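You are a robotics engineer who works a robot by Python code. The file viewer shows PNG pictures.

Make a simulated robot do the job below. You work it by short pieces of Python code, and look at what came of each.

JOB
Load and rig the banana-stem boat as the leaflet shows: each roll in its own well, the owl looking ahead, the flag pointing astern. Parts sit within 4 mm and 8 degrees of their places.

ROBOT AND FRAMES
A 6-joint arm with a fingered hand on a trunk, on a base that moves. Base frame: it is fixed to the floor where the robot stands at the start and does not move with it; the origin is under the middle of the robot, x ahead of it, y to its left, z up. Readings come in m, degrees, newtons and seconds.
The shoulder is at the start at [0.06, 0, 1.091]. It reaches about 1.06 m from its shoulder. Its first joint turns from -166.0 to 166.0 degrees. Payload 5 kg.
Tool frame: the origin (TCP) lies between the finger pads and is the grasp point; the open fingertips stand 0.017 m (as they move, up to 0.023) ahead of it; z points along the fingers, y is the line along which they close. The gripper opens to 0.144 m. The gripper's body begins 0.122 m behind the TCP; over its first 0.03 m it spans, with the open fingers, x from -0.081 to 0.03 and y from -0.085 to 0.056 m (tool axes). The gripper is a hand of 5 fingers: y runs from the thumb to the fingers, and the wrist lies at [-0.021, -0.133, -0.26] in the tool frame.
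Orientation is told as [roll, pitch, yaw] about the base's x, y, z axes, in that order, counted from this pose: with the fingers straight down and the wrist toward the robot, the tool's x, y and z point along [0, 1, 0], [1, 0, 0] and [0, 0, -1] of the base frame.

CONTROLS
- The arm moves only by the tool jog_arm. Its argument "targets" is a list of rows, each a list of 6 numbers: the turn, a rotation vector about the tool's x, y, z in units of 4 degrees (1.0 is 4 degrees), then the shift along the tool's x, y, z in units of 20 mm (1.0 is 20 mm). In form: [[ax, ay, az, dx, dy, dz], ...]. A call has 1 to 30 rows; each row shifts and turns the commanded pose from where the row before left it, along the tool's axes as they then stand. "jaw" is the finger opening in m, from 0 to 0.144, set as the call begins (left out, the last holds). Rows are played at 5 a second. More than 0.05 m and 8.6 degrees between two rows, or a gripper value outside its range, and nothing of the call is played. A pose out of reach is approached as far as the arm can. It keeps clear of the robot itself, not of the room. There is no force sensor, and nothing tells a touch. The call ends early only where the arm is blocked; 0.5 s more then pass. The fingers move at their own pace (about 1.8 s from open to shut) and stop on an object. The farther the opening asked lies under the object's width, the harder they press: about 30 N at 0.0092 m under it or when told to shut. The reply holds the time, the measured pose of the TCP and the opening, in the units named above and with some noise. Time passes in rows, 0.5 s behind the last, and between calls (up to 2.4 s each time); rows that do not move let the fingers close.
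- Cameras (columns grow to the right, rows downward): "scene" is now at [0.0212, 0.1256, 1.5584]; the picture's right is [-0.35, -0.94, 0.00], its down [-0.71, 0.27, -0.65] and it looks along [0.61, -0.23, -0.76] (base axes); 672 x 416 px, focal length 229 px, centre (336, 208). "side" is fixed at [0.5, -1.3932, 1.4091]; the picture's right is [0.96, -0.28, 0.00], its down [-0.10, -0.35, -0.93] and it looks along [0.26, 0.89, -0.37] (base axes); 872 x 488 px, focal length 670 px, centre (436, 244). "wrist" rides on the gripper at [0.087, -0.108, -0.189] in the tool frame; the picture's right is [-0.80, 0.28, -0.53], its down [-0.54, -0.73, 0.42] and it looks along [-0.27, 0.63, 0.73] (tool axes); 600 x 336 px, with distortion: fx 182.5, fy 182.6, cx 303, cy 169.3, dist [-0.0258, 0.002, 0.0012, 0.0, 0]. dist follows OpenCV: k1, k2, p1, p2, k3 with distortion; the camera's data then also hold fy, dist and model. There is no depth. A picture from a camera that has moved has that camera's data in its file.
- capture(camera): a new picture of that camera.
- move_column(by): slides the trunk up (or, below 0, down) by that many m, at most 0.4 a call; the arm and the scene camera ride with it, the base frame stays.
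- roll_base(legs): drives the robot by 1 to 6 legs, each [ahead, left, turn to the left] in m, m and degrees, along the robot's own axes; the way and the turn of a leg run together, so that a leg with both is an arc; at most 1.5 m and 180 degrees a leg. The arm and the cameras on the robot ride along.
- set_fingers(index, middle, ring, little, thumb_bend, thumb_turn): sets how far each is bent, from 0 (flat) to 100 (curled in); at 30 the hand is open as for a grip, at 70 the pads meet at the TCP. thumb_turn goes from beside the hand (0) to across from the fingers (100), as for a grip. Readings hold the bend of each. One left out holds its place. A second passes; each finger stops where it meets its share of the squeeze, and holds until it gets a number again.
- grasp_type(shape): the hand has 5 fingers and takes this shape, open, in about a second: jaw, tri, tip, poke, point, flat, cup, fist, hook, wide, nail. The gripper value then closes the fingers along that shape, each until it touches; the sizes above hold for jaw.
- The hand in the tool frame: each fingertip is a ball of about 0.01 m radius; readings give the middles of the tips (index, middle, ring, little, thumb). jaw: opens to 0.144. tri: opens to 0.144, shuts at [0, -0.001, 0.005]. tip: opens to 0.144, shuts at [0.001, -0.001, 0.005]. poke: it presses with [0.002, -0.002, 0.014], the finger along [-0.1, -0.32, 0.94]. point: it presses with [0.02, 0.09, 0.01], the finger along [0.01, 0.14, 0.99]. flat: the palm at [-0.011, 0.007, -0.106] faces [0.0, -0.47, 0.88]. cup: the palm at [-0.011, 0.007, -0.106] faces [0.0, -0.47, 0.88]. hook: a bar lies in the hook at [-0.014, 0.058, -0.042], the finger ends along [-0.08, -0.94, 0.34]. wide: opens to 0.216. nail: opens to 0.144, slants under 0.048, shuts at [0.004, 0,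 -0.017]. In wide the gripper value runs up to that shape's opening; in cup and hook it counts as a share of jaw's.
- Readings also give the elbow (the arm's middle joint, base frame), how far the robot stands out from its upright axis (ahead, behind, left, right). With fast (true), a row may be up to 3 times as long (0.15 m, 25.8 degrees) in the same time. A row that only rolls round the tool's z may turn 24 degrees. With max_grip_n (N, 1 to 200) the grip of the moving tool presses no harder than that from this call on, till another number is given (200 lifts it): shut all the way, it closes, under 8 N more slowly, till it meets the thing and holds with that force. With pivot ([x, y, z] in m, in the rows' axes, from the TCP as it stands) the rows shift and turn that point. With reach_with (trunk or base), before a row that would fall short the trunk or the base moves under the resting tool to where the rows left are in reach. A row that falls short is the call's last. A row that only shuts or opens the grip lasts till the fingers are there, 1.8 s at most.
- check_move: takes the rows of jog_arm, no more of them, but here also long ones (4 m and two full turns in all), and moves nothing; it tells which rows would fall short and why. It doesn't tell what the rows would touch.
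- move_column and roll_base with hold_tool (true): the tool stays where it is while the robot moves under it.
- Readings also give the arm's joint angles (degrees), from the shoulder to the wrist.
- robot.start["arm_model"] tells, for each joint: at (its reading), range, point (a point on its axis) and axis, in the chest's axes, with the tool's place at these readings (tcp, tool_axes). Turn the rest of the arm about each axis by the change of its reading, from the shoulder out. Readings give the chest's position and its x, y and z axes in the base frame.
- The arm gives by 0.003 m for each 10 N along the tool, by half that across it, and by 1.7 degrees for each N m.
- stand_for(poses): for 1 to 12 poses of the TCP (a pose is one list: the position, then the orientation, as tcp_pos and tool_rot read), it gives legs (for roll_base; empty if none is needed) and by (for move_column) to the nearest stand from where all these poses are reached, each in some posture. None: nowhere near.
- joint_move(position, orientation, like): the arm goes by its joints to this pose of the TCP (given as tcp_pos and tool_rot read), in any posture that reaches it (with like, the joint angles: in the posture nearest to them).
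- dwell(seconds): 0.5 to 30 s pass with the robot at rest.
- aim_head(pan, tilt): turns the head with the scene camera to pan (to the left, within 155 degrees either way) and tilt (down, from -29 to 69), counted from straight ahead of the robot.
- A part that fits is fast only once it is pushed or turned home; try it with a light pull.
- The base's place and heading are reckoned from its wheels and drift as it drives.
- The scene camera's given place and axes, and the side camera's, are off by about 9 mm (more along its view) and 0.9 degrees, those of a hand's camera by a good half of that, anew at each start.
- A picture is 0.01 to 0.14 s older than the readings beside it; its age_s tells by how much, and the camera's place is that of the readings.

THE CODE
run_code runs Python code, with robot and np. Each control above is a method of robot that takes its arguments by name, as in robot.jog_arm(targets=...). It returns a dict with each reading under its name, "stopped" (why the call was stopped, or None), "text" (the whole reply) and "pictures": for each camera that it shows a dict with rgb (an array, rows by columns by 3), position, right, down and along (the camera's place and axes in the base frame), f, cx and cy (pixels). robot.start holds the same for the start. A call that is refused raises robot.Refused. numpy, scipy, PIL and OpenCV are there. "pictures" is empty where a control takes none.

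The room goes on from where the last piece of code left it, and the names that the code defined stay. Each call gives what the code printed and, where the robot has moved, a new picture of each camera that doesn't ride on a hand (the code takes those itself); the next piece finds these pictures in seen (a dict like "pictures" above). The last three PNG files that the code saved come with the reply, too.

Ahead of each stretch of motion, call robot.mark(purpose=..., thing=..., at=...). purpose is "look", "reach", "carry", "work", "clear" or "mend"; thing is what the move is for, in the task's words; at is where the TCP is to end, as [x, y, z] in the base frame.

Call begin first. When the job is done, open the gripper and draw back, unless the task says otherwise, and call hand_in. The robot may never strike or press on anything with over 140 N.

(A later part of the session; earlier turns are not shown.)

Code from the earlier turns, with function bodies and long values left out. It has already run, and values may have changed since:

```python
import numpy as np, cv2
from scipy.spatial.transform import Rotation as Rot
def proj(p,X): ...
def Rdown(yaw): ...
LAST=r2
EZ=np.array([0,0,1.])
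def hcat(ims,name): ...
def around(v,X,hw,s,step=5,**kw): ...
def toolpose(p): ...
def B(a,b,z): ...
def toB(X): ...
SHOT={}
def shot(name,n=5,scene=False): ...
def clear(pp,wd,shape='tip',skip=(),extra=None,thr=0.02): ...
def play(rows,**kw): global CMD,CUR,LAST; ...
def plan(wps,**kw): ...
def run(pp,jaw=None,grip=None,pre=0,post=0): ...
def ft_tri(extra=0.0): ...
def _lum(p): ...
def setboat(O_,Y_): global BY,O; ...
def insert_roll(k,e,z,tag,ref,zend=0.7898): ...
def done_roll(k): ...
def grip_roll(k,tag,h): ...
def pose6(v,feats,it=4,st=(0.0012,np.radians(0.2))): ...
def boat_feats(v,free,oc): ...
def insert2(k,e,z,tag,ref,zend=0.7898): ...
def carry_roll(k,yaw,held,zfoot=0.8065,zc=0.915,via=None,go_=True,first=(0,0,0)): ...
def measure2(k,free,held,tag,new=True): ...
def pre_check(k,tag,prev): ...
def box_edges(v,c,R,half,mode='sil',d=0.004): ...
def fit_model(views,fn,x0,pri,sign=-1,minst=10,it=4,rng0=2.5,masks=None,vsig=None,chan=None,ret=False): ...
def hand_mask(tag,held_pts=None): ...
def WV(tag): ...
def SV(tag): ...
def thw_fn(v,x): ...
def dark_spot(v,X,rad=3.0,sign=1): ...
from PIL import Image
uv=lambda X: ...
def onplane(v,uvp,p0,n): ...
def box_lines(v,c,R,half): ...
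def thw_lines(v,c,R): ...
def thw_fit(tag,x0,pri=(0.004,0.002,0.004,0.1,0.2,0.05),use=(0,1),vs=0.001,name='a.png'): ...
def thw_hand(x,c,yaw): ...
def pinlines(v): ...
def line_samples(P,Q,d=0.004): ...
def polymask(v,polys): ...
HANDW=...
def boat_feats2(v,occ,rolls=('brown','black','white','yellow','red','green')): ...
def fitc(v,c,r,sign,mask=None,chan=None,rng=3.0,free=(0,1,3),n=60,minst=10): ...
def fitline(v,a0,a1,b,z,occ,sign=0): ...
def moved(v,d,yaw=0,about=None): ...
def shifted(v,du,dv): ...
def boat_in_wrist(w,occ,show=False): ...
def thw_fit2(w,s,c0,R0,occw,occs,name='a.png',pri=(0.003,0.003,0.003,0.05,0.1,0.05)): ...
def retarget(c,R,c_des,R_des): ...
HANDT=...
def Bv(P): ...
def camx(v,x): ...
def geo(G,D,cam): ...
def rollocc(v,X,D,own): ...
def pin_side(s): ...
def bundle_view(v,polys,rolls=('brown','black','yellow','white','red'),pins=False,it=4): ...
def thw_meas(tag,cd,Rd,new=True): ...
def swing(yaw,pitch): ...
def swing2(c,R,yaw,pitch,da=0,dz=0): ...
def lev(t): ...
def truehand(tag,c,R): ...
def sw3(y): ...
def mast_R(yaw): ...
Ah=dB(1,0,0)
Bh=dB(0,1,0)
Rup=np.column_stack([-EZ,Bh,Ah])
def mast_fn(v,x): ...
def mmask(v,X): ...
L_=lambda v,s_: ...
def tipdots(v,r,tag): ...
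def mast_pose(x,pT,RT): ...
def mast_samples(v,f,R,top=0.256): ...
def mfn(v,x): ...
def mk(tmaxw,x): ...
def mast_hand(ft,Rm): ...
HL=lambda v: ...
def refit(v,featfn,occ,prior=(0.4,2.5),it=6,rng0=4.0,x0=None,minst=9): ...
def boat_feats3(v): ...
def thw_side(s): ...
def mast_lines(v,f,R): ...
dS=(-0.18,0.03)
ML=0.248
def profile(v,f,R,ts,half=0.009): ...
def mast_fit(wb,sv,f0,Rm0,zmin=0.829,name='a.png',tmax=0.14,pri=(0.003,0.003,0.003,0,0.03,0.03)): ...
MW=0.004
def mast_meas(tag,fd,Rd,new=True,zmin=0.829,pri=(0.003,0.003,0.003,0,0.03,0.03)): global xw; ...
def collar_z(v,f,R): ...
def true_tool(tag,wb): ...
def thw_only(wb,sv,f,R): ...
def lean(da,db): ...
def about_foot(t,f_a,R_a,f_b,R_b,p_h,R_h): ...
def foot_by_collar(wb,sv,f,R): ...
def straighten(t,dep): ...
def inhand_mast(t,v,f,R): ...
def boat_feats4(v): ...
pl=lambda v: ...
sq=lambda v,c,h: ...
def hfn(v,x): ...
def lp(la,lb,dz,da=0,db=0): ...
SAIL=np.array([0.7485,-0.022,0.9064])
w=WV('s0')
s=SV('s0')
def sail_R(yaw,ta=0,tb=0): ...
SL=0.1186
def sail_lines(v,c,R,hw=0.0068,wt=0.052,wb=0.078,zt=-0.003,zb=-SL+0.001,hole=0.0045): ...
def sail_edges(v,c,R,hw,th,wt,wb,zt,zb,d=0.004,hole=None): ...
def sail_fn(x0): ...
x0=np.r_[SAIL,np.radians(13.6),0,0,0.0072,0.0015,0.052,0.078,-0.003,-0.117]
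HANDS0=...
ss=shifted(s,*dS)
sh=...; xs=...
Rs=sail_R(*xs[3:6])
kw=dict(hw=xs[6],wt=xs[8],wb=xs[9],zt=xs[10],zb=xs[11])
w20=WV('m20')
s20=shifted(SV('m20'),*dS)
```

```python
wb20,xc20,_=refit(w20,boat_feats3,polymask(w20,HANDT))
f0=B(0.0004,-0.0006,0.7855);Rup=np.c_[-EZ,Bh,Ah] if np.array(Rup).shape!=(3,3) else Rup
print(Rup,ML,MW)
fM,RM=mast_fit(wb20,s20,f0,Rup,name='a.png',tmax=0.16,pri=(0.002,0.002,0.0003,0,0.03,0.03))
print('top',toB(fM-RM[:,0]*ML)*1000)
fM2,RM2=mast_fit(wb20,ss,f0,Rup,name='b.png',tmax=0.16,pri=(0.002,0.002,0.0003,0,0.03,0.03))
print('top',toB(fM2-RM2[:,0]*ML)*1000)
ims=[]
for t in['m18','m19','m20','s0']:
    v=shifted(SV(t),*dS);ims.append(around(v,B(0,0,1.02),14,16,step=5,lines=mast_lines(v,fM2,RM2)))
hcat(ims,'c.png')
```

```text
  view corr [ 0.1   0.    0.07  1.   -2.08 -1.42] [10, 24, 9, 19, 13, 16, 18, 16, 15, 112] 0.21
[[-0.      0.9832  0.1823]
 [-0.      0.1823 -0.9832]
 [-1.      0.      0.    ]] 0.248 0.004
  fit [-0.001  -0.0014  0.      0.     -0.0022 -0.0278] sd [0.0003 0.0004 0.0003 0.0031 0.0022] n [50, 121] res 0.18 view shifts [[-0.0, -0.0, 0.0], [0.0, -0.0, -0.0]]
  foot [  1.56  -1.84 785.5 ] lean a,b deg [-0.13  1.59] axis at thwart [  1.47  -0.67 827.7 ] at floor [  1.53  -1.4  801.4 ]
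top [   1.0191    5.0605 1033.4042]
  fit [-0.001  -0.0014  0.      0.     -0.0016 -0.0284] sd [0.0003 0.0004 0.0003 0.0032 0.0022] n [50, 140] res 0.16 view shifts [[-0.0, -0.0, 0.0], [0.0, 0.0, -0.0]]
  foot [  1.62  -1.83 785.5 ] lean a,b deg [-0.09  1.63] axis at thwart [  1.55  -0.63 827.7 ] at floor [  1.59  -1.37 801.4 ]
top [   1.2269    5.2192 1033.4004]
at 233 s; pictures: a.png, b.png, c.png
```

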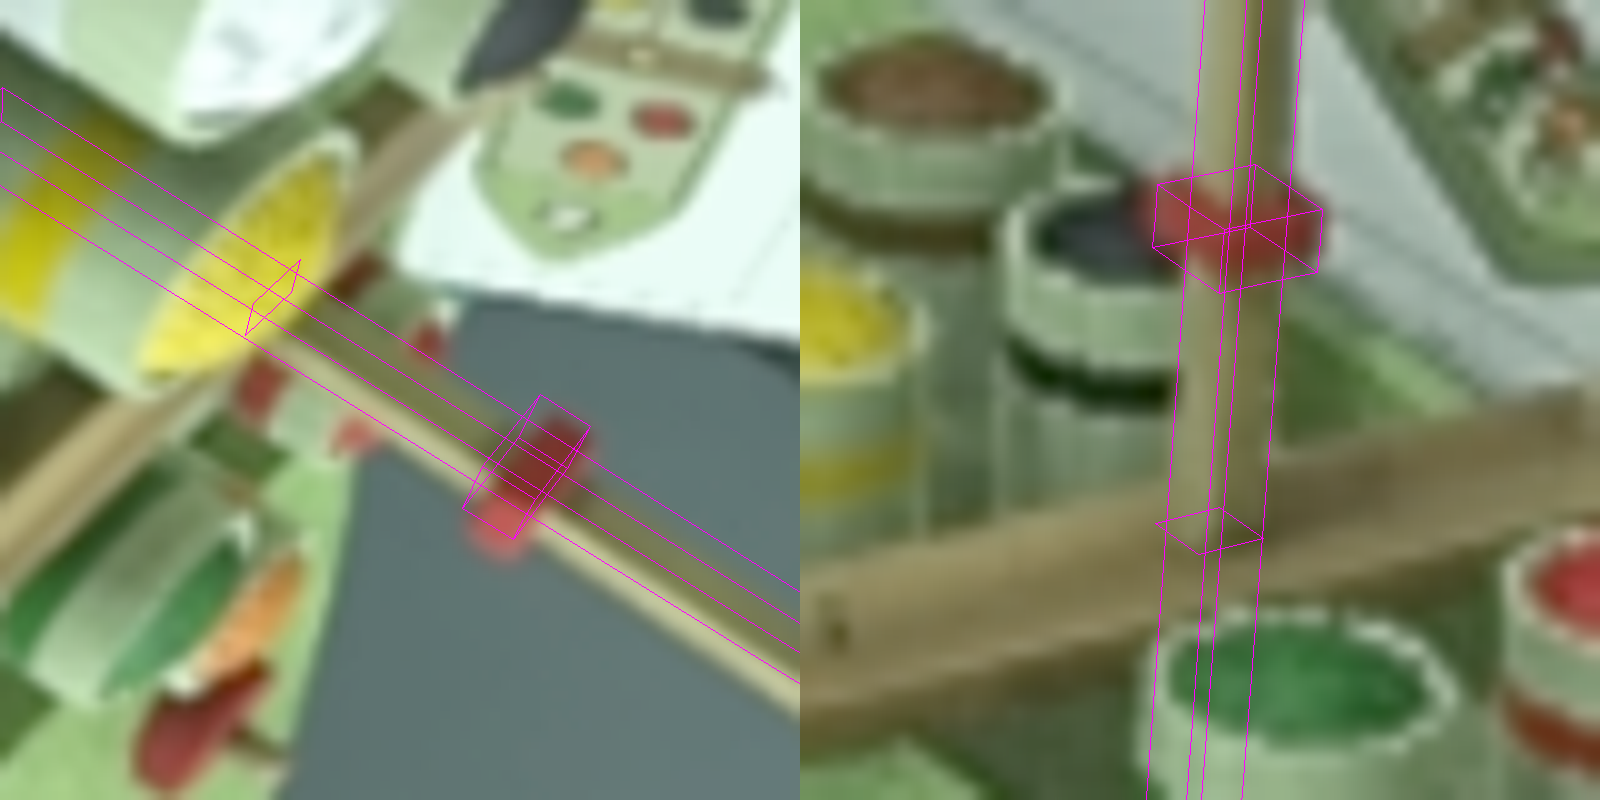

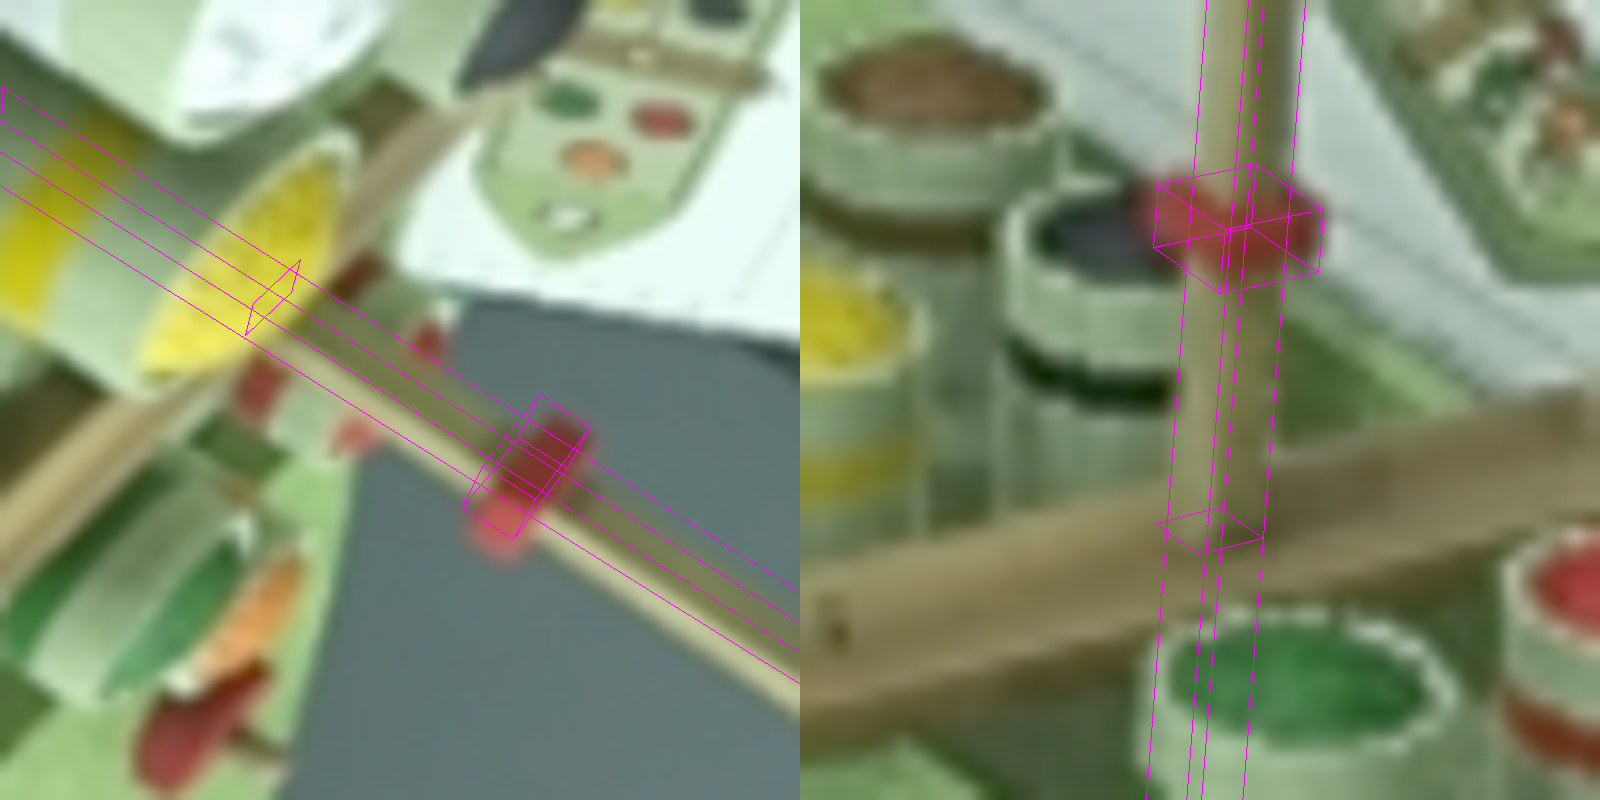

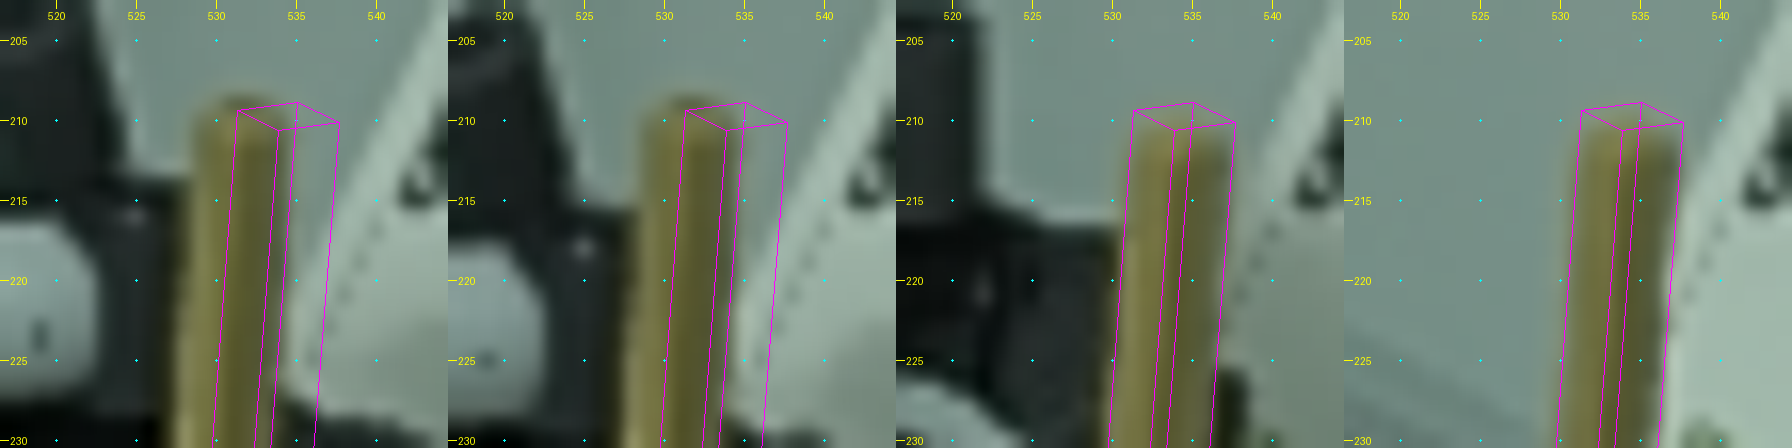

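```python
def axisR(da,db):
    ax=EZ+np.tan(np.radians(da))*Ah+np.tan(np.radians(db))*Bh;ax/=np.linalg.norm(ax)
    return Rot.from_rotvec(np.cross(EZ,ax)/max(np.linalg.norm(np.cross(EZ,ax)),1e-9)*np.arccos(ax[2])).as_matrix()
fM,RM=mast_fit(wb20,ss,B(0.0003,-0.0012,0.7855),axisR(1.0,0.8)@Rup,name='a.png',tmax=0.16,pri=(0.001,0.001,0.0003,0,0.03,0.03))
print('top',toB(fM-RM[:,0]*ML)*1000)
around(wb20,B(0,0,0.89),55,14,step=0,gamma=0.8,lines=mast_lines(wb20,fM,RM)).save('b.png')
d=B(0,0,1.03)-ss['position'];d/=np.linalg.norm(d);print('side dir in boat',d@Ah,d@Bh,d[2])
```

```text
  fit [-0.0004 -0.0011  0.      0.     -0.0172 -0.0137] sd [0.0003 0.0004 0.0003 0.003  0.0021] n [50, 139] res 0.16 view shifts [[-0.0, -0.0, 0.0], [0.0, -0.0, -0.0]]
  foot [  1.34  -1.77 785.5 ] lean a,b deg [0.01 1.59] axis at thwart [  1.35  -0.61 827.7 ] at floor [  1.34  -1.33 801.4 ]
top [   1.3954    5.0875 1033.4065]
side dir in boat -0.7732485492539326 0.5523885325144354 -0.31137371472755515
at 233 s; pictures: a.png, b.png
```

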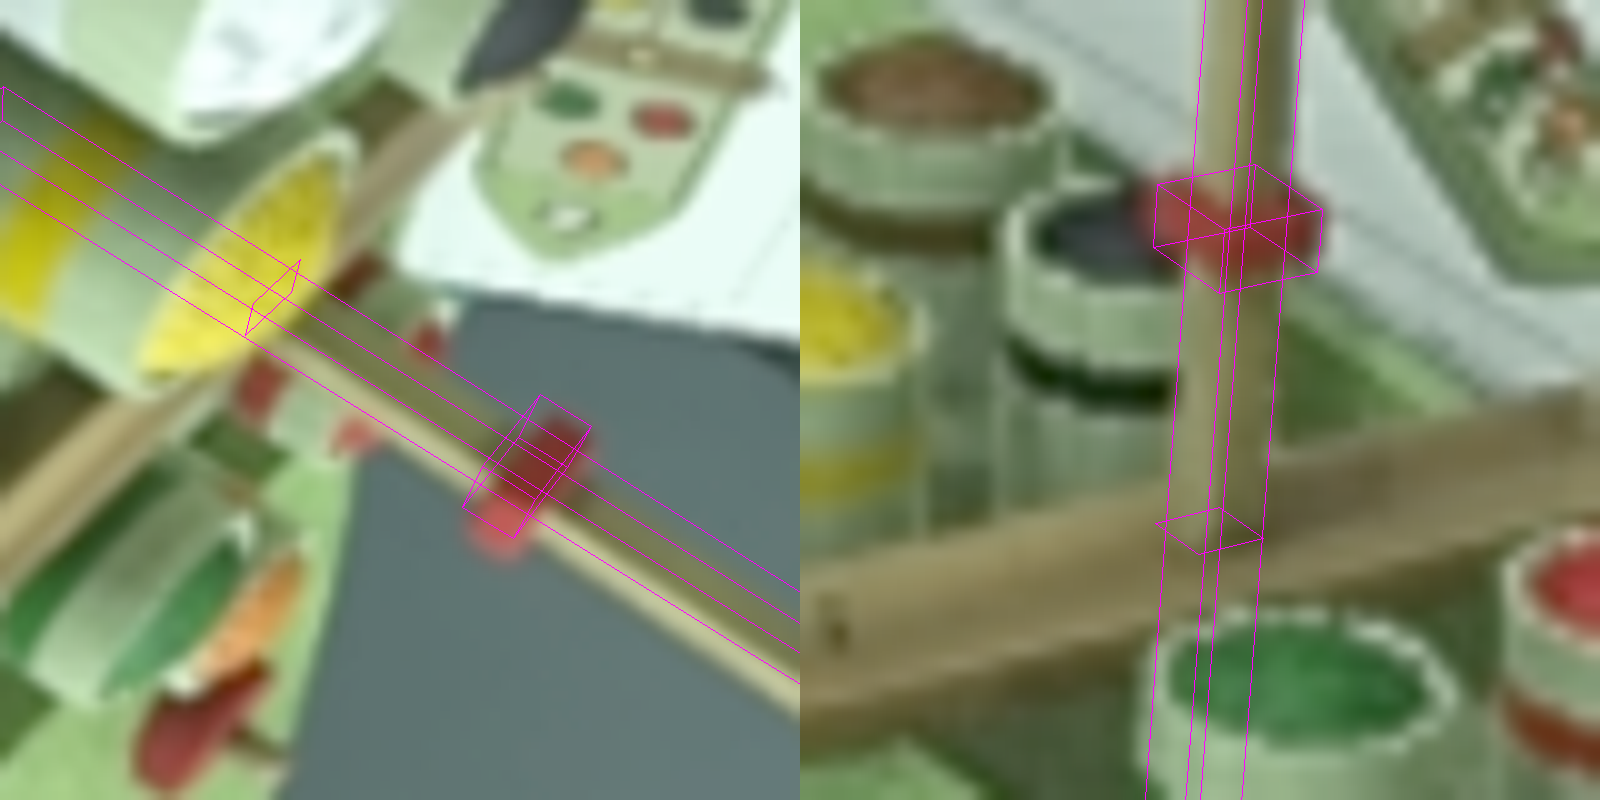

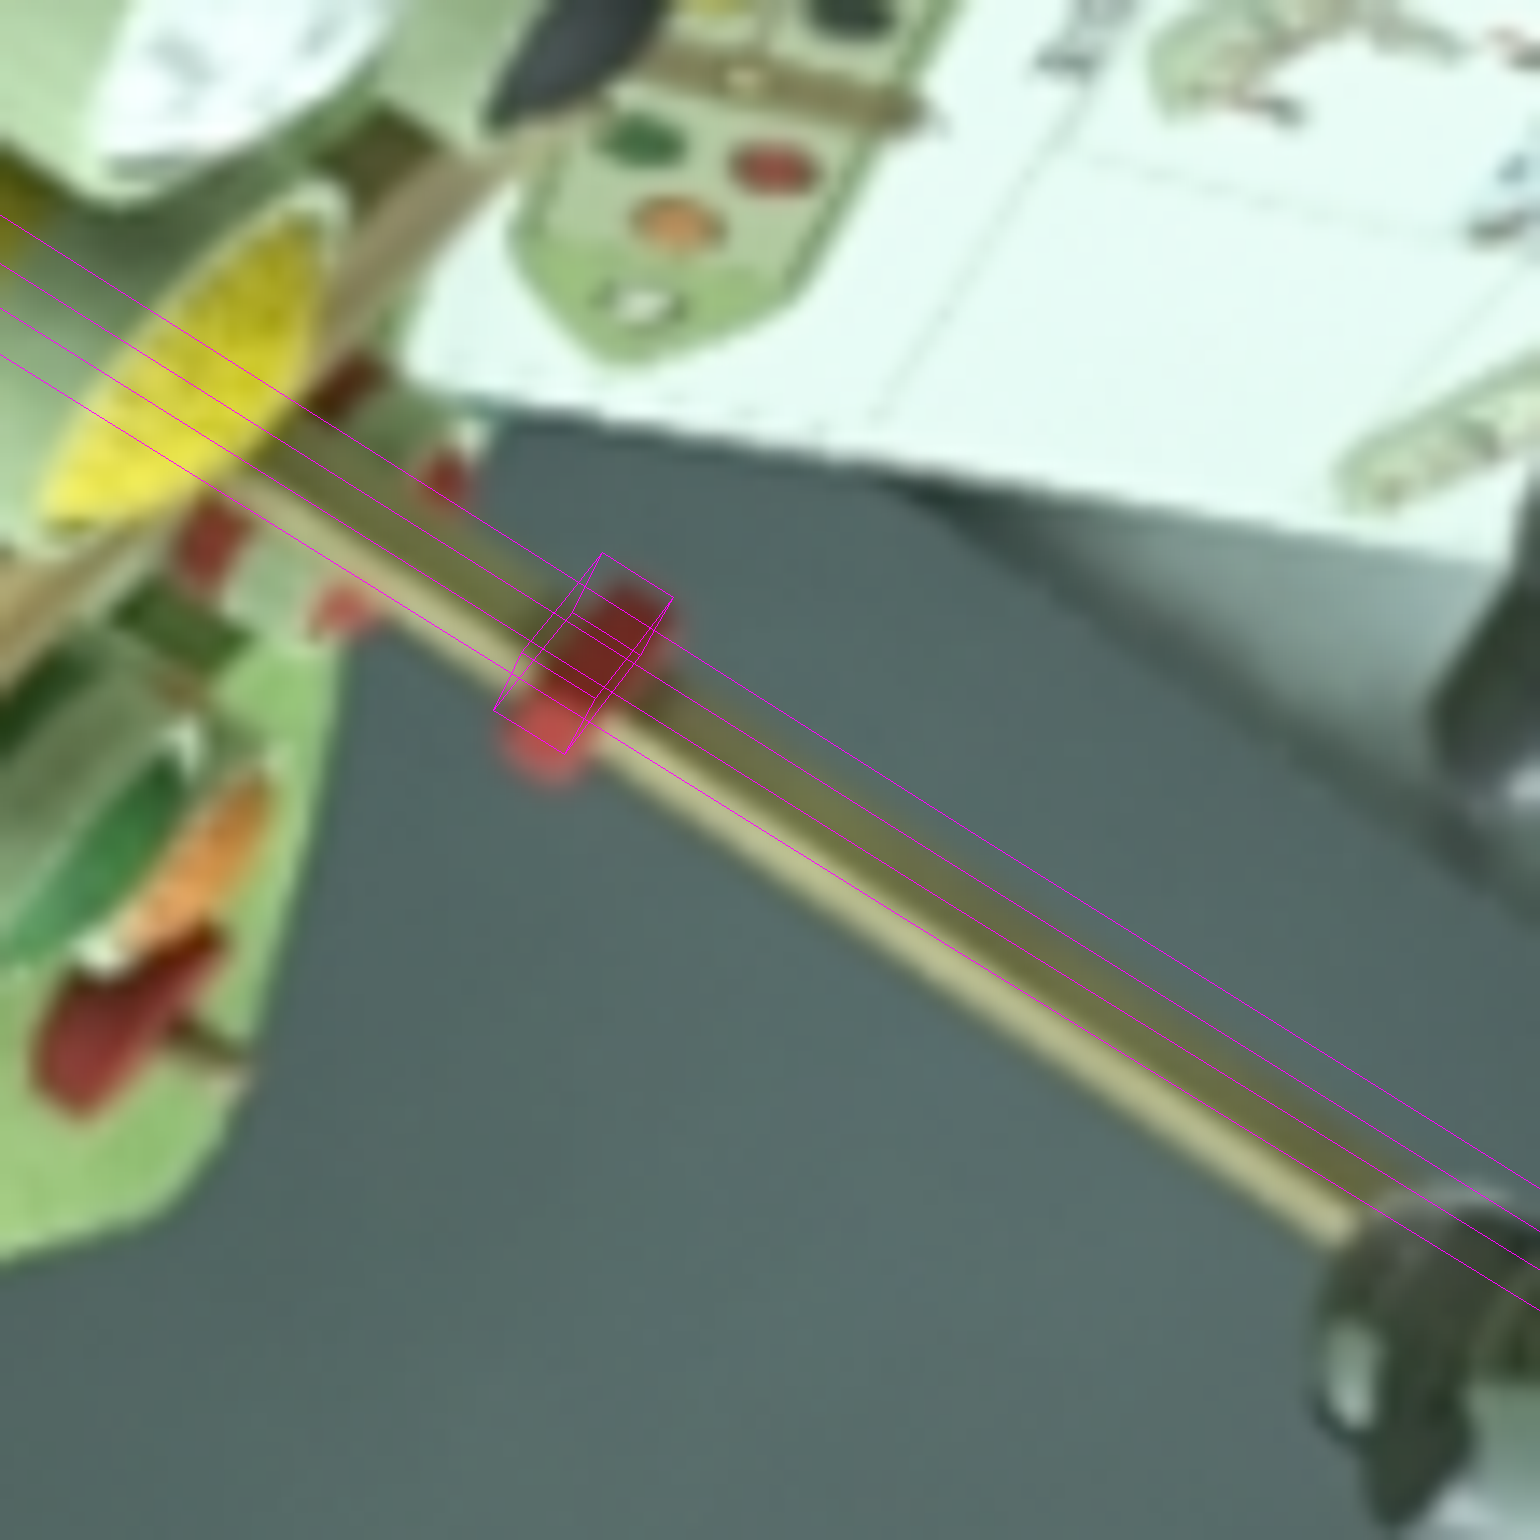

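```python
def mast_fit2(views,f0,Rm0,masks,vsig,pri=(0.001,0.001,0.0003,0,0.03,0.03),chan=(-0.6,-0.3,0.9),minst=5,rng0=3):
    P=lambda x:(f0+x[:3],Rm0@Rot.from_rotvec(x[3:]).as_matrix())
    def fn(v,x):
        f,R=P(x);return box_edges(v,f-R[:,0]*ML/2,R,(ML/2,MW,MW),'sil',0.002)
    x,sh=fit_model(views,fn,np.zeros(6),pri,sign=0,chan=chan,minst=minst,masks=masks,vsig=vsig,it=6,rng0=rng0)
    f,R=P(x);ax=-R[:,0];at=lambda z:(toB(f+ax*(z-f[2])/ax[2])*1000).round(2)
    print('  foot',(toB(f)*1000).round(2),'lean a,b deg',np.degrees([ax@Ah,ax@Bh]).round(2),'thwart',at(0.8277),'top',at(1.0335))
    return f,R
pm=polymask(w20,HANDT)
fM,RM=mast_fit2([wb20,ss],B(0.0003,-0.0008,0.7855),axisR(1.4,0.3)@Rup,[lambda v,X:(X[:,2]>0.879)&pm(v,X),lambda v,X:(X[:,2]>0.879)&(X[:,2]<1.028)],[0.0001,0.0002])
hcat([around(wb20,B(0,0,0.89),50,9,step=0,gamma=0.8,lines=mast_lines(wb20,fM,RM)),around(ss,B(0,0,0.93),62,8,step=0,gamma=0.8,lines=mast_lines(ss,fM,RM))],'b.png')
```

```text
fit [ 0.0002 -0.0005 -0.      0.      0.0068  0.0033] sd [0.0004 0.0006 0.0003 0.0041 0.003 ] n [59, 128] res 0.11 view shifts [[-0.0, -0.0, 0.0], [0.0, -0.0, -0.0]]
  foot [  0.84  -0.69 785.5 ] lean a,b deg [1.79 0.11] thwart [  2.16  -0.61 827.7 ] top [   8.59   -0.22 1033.5 ]
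at 233 s; pictures: b.png
```

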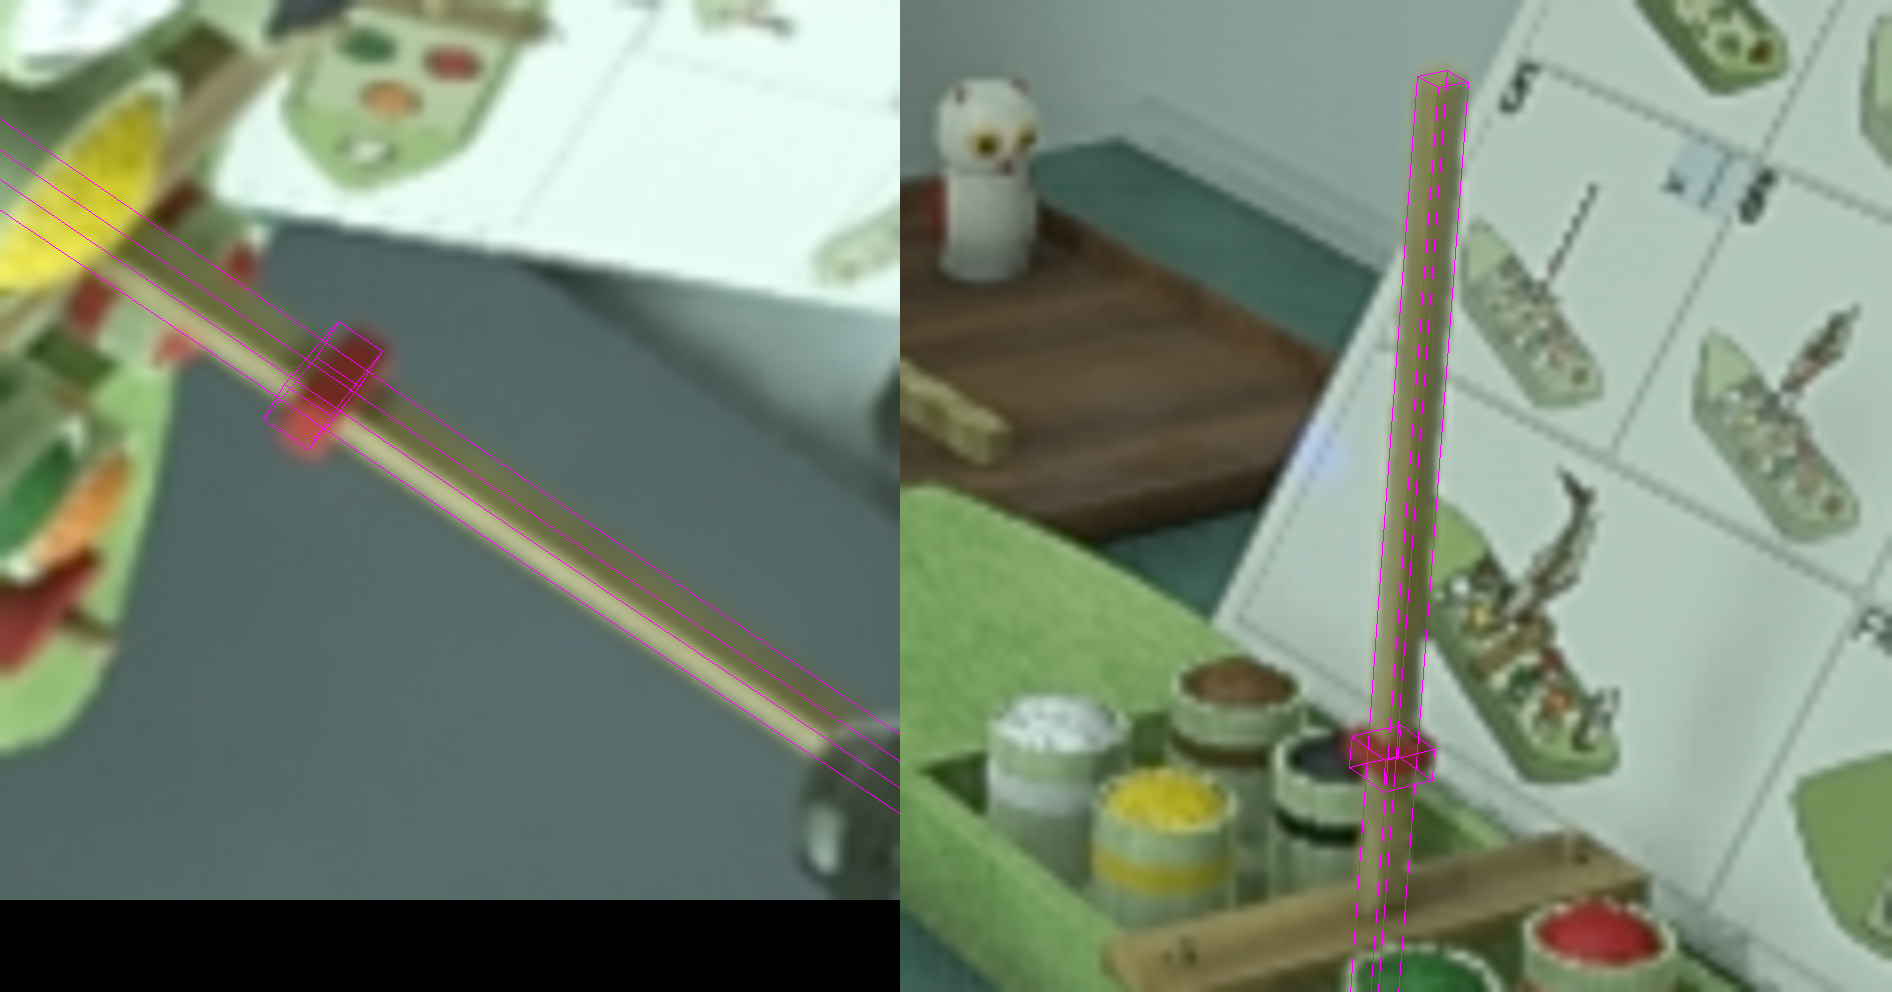

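```python
SAILP=xs.copy();SAILC=xs[:3].copy();SAILY=np.degrees(xs[3]);SKW=kw
pT,RT=toolpose(SHOT['s0']['w']);off=pT-CMD[0];print('tool-cmd',off*1000,np.degrees(Rot.from_matrix(RT@CMD[1].T).as_rotvec()))
Rg=Rdown(SAILY);pg=SAILC+[0,0,-0.005]+Rg@[0.0006,0.0,0]-off*[1,1,0]
pp=plan([(pg+[0,0,0.02],Rg),(pg,Rg)],vmax=0.012,blend=0.01,vend=0.25)
print(len(pp),clear(pp,ft_tri(0.012),'tri',skip=('sail',),thr=0.03))
robot.mark(purpose='reach',thing='sail',at=pg.tolist())
r=run(pp)
w,s=shot('s1')
print(LAST['tcp_pos'],LAST['tool_rot'],LAST['stopped'])
pT,RT=toolpose(SHOT['s1']['w']);print('sleeve top in tool',RT.T@(SAILC-pT)*1000)
ss=shifted(s,*dS)
hcat([around(w,SAILC,40,12,step=10,gamma=0.8,lines=sail_lines(w,SAILC,Rs,**SKW)),around(ss,SAILC,35,12,step=10,lines=sail_lines(ss,SAILC+sh[1],Rs,**SKW))],'c.png')
```

```text
tool-cmd [-1.5489 -1.4688  0.0573] [-0.1616  0.0054  0.0907]
6 {}
t 234.2 cmd [ 0.7511 -0.0209  0.9019] pic-cmd [-1.8 -1.  -0.4] read-cmd [-0.2 -0.9 -0.2] drot [-0.08  0.13  0.38] w 0.0364 stopped None q [-28.5  -1.6 140.5 -70.6  20.1  81.4] chest z 1.0913
[0.7509, -0.0218, 0.9017] [0.0, 0.1, 13.2] None
sleeve top in tool [-1.1414  0.1277 -5.4176]
at 234 s; pictures: scene, side, c.png
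```

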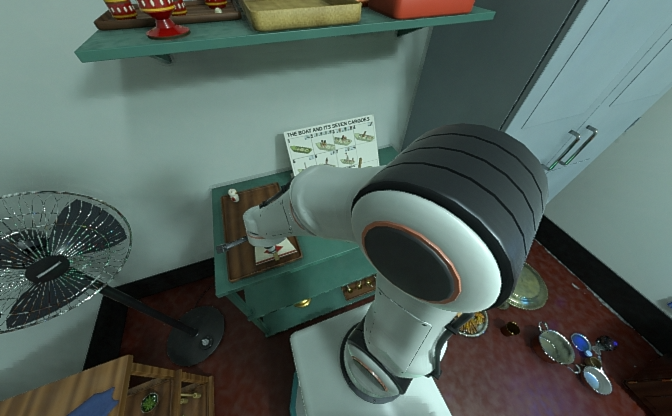

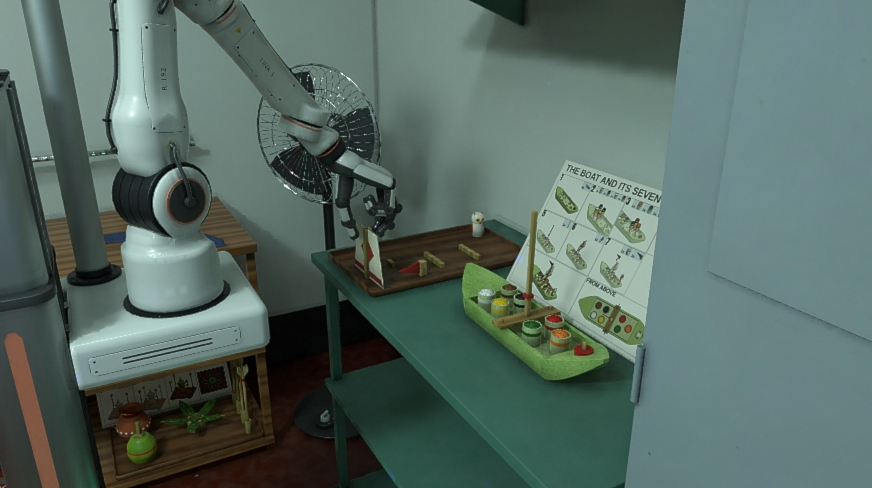

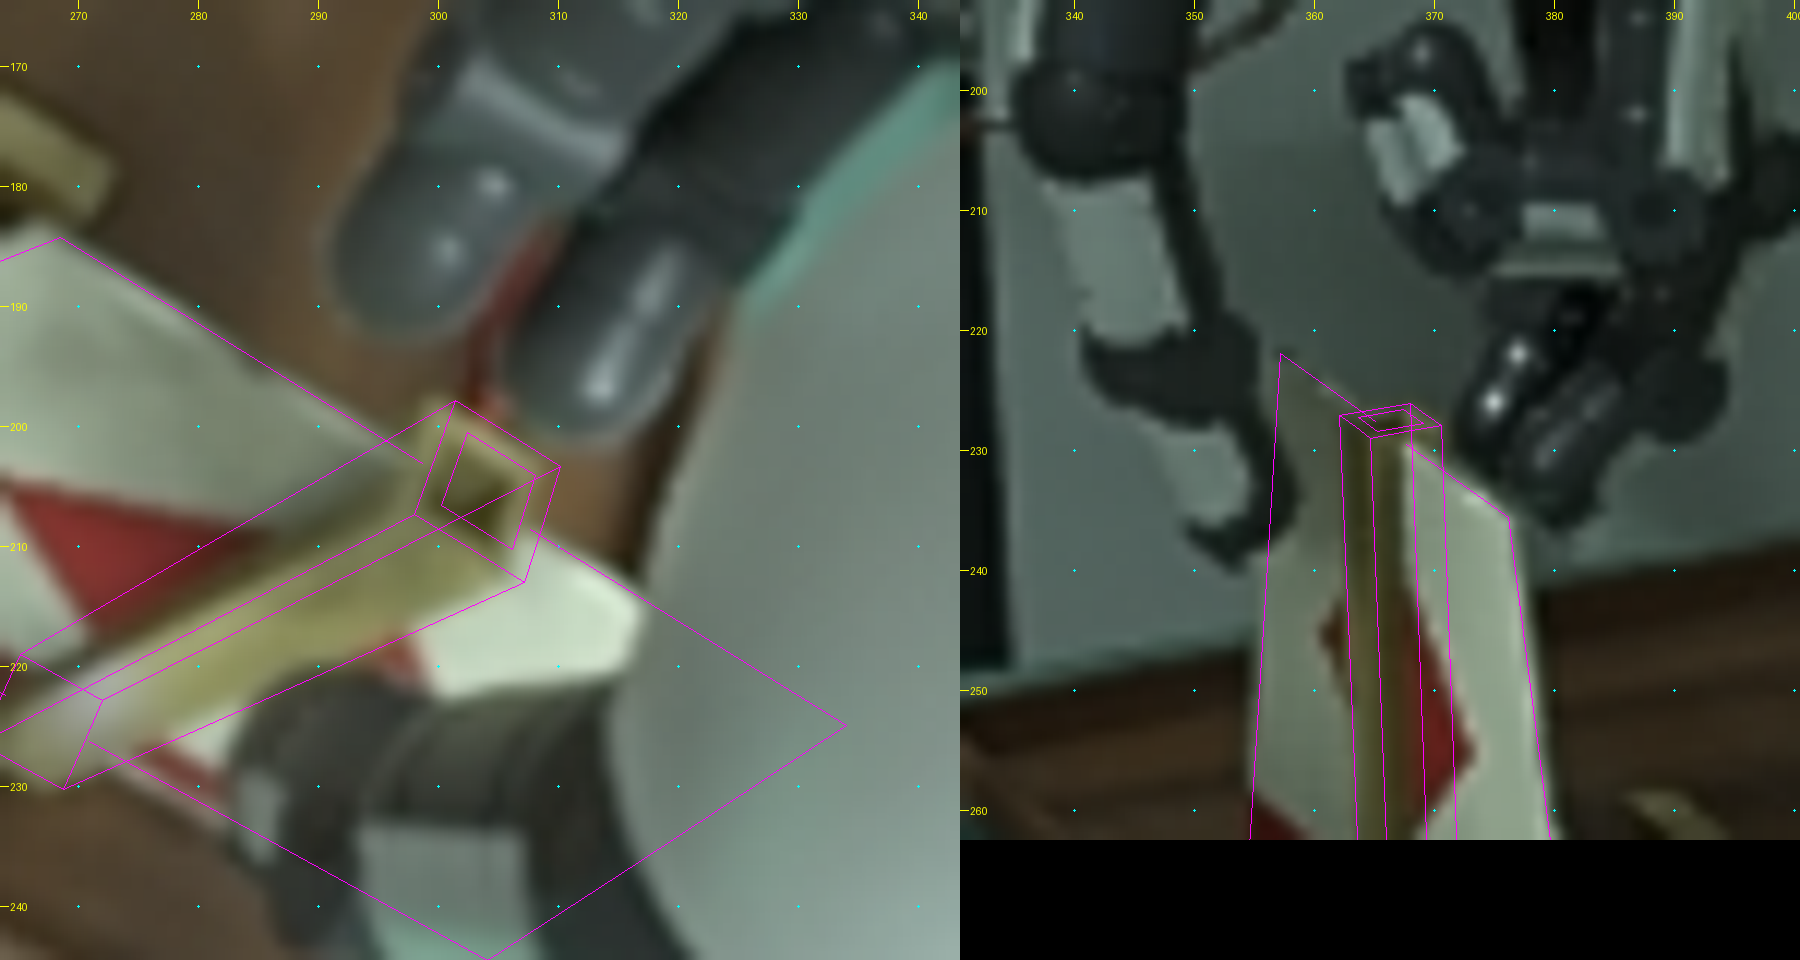

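```python
def sail_fit(views,x0,masks,vsig,pri=(0.003,0.003,0.002,0.03,0.003,0.003),rng0=2,minst=9):
    x,sh=fit_model(views,sail_fn(x0),x0,list(pri)+[0]*6,sign=0,minst=minst,it=6,rng0=rng0,masks=masks,vsig=vsig)
    return x,sh
x1,sh1=sail_fit([w],SAILP,[polymask(w,HANDS0)],[0.0001],pri=(0.003,0.003,0.0008,0.01,0.003,0.003))
print('sleeve top in tool',RT.T@(x1[:3]-pT)*1000,np.degrees(x1[3:6]))
print(LAST['fingertips'])
around(w,SAILC,40,12,step=10,gamma=0.8,lines=sail_lines(w,x1[:3],sail_R(*x1[3:6]),**SKW)).save('c.png')
```

```text
fit [ 0.7484 -0.0214  0.9068  0.2199 -0.0016  0.0034  0.007   0.0011  0.0513  0.079  -0.0024 -0.1165] sd [0.0004 0.0002 0.0006 0.0039 0.0022 0.002 ] n [88] res 0.11 view shifts [[-0.0, 0.0, -0.0]]
sleeve top in tool [ 0.7018 -0.7845 -5.3309] [12.5977 -0.0906  0.1966]
[[0.012, 0.0279, 0.005], [-0.012, 0.0284, 0.0046], [-0.0348, -0.0102, -0.0784], [-0.0508, -0.0123, -0.0886], [-0.0003, -0.0298, 0.0045]]
at 234 s; pictures: c.png
```

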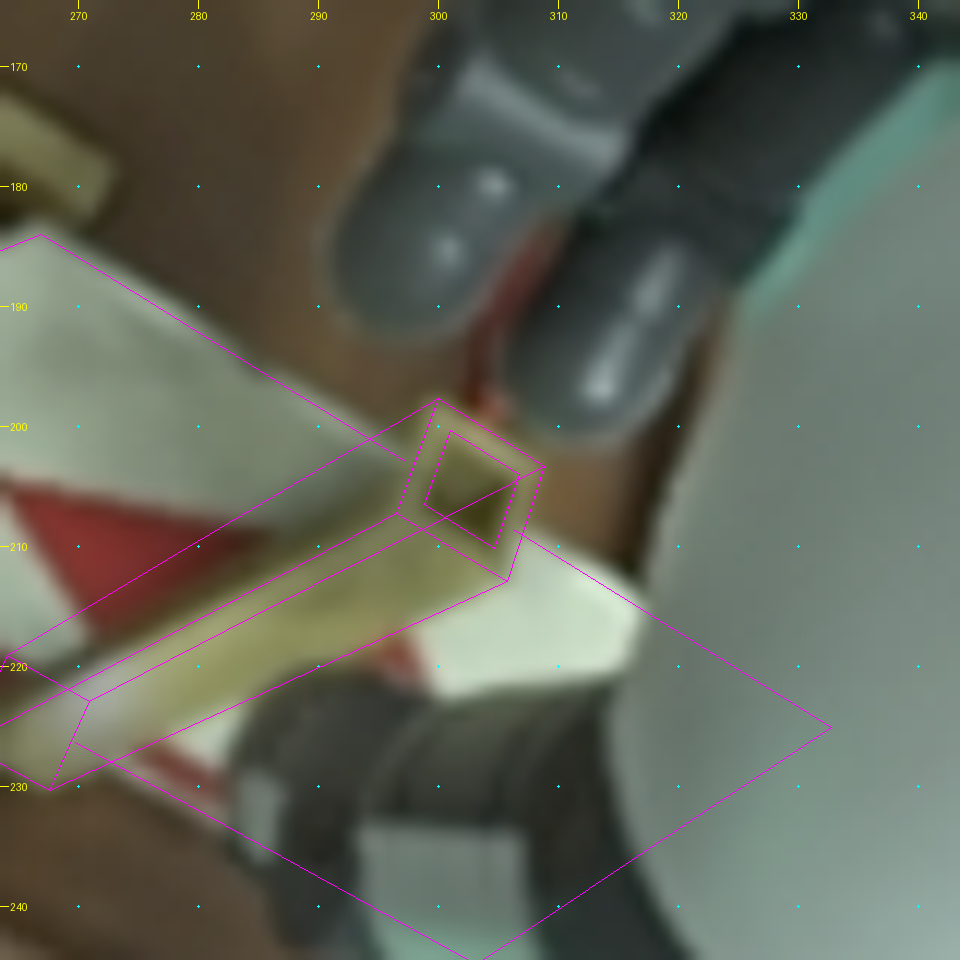

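```python
p,R=CMD
r=run([(p+R@[0.001,0,0],R)],jaw=0.0,grip=7,post=6)
w,s=shot('s2')
print(LAST['fingertips'],LAST['stopped'])
pT,RT=toolpose(SHOT['s2']['w'])
ss=shifted(s,*dS)
hcat([around(w,SAILC,40,12,step=10,gamma=0.8,lines=sail_lines(w,x1[:3],Rs,**SKW)),around(ss,SAILC-[0,0,0.05],45,10,step=10,lines=sail_lines(ss,SAILC+sh[1],Rs,**SKW))],'c.png')
```

```text
t 236.1 cmd [ 0.7509 -0.02    0.9019] pic-cmd [-0.8 -0.8  0.2] read-cmd [-0.9  0.5  0.1] drot [-0.12  0.05  0.51] w 0.009 stopped None q [-28.7  -1.6 140.4 -70.6  20.3  81.5] chest z 1.0913
[[0.0116, 0.0126, 0.0053], [-0.0125, 0.0142, 0.0062], [-0.0346, -0.0097, -0.0833], [-0.0513, -0.0105, -0.0922], [0.0015, -0.0169, 0.0039]] None
at 236 s; pictures: scene, side, c.png
```

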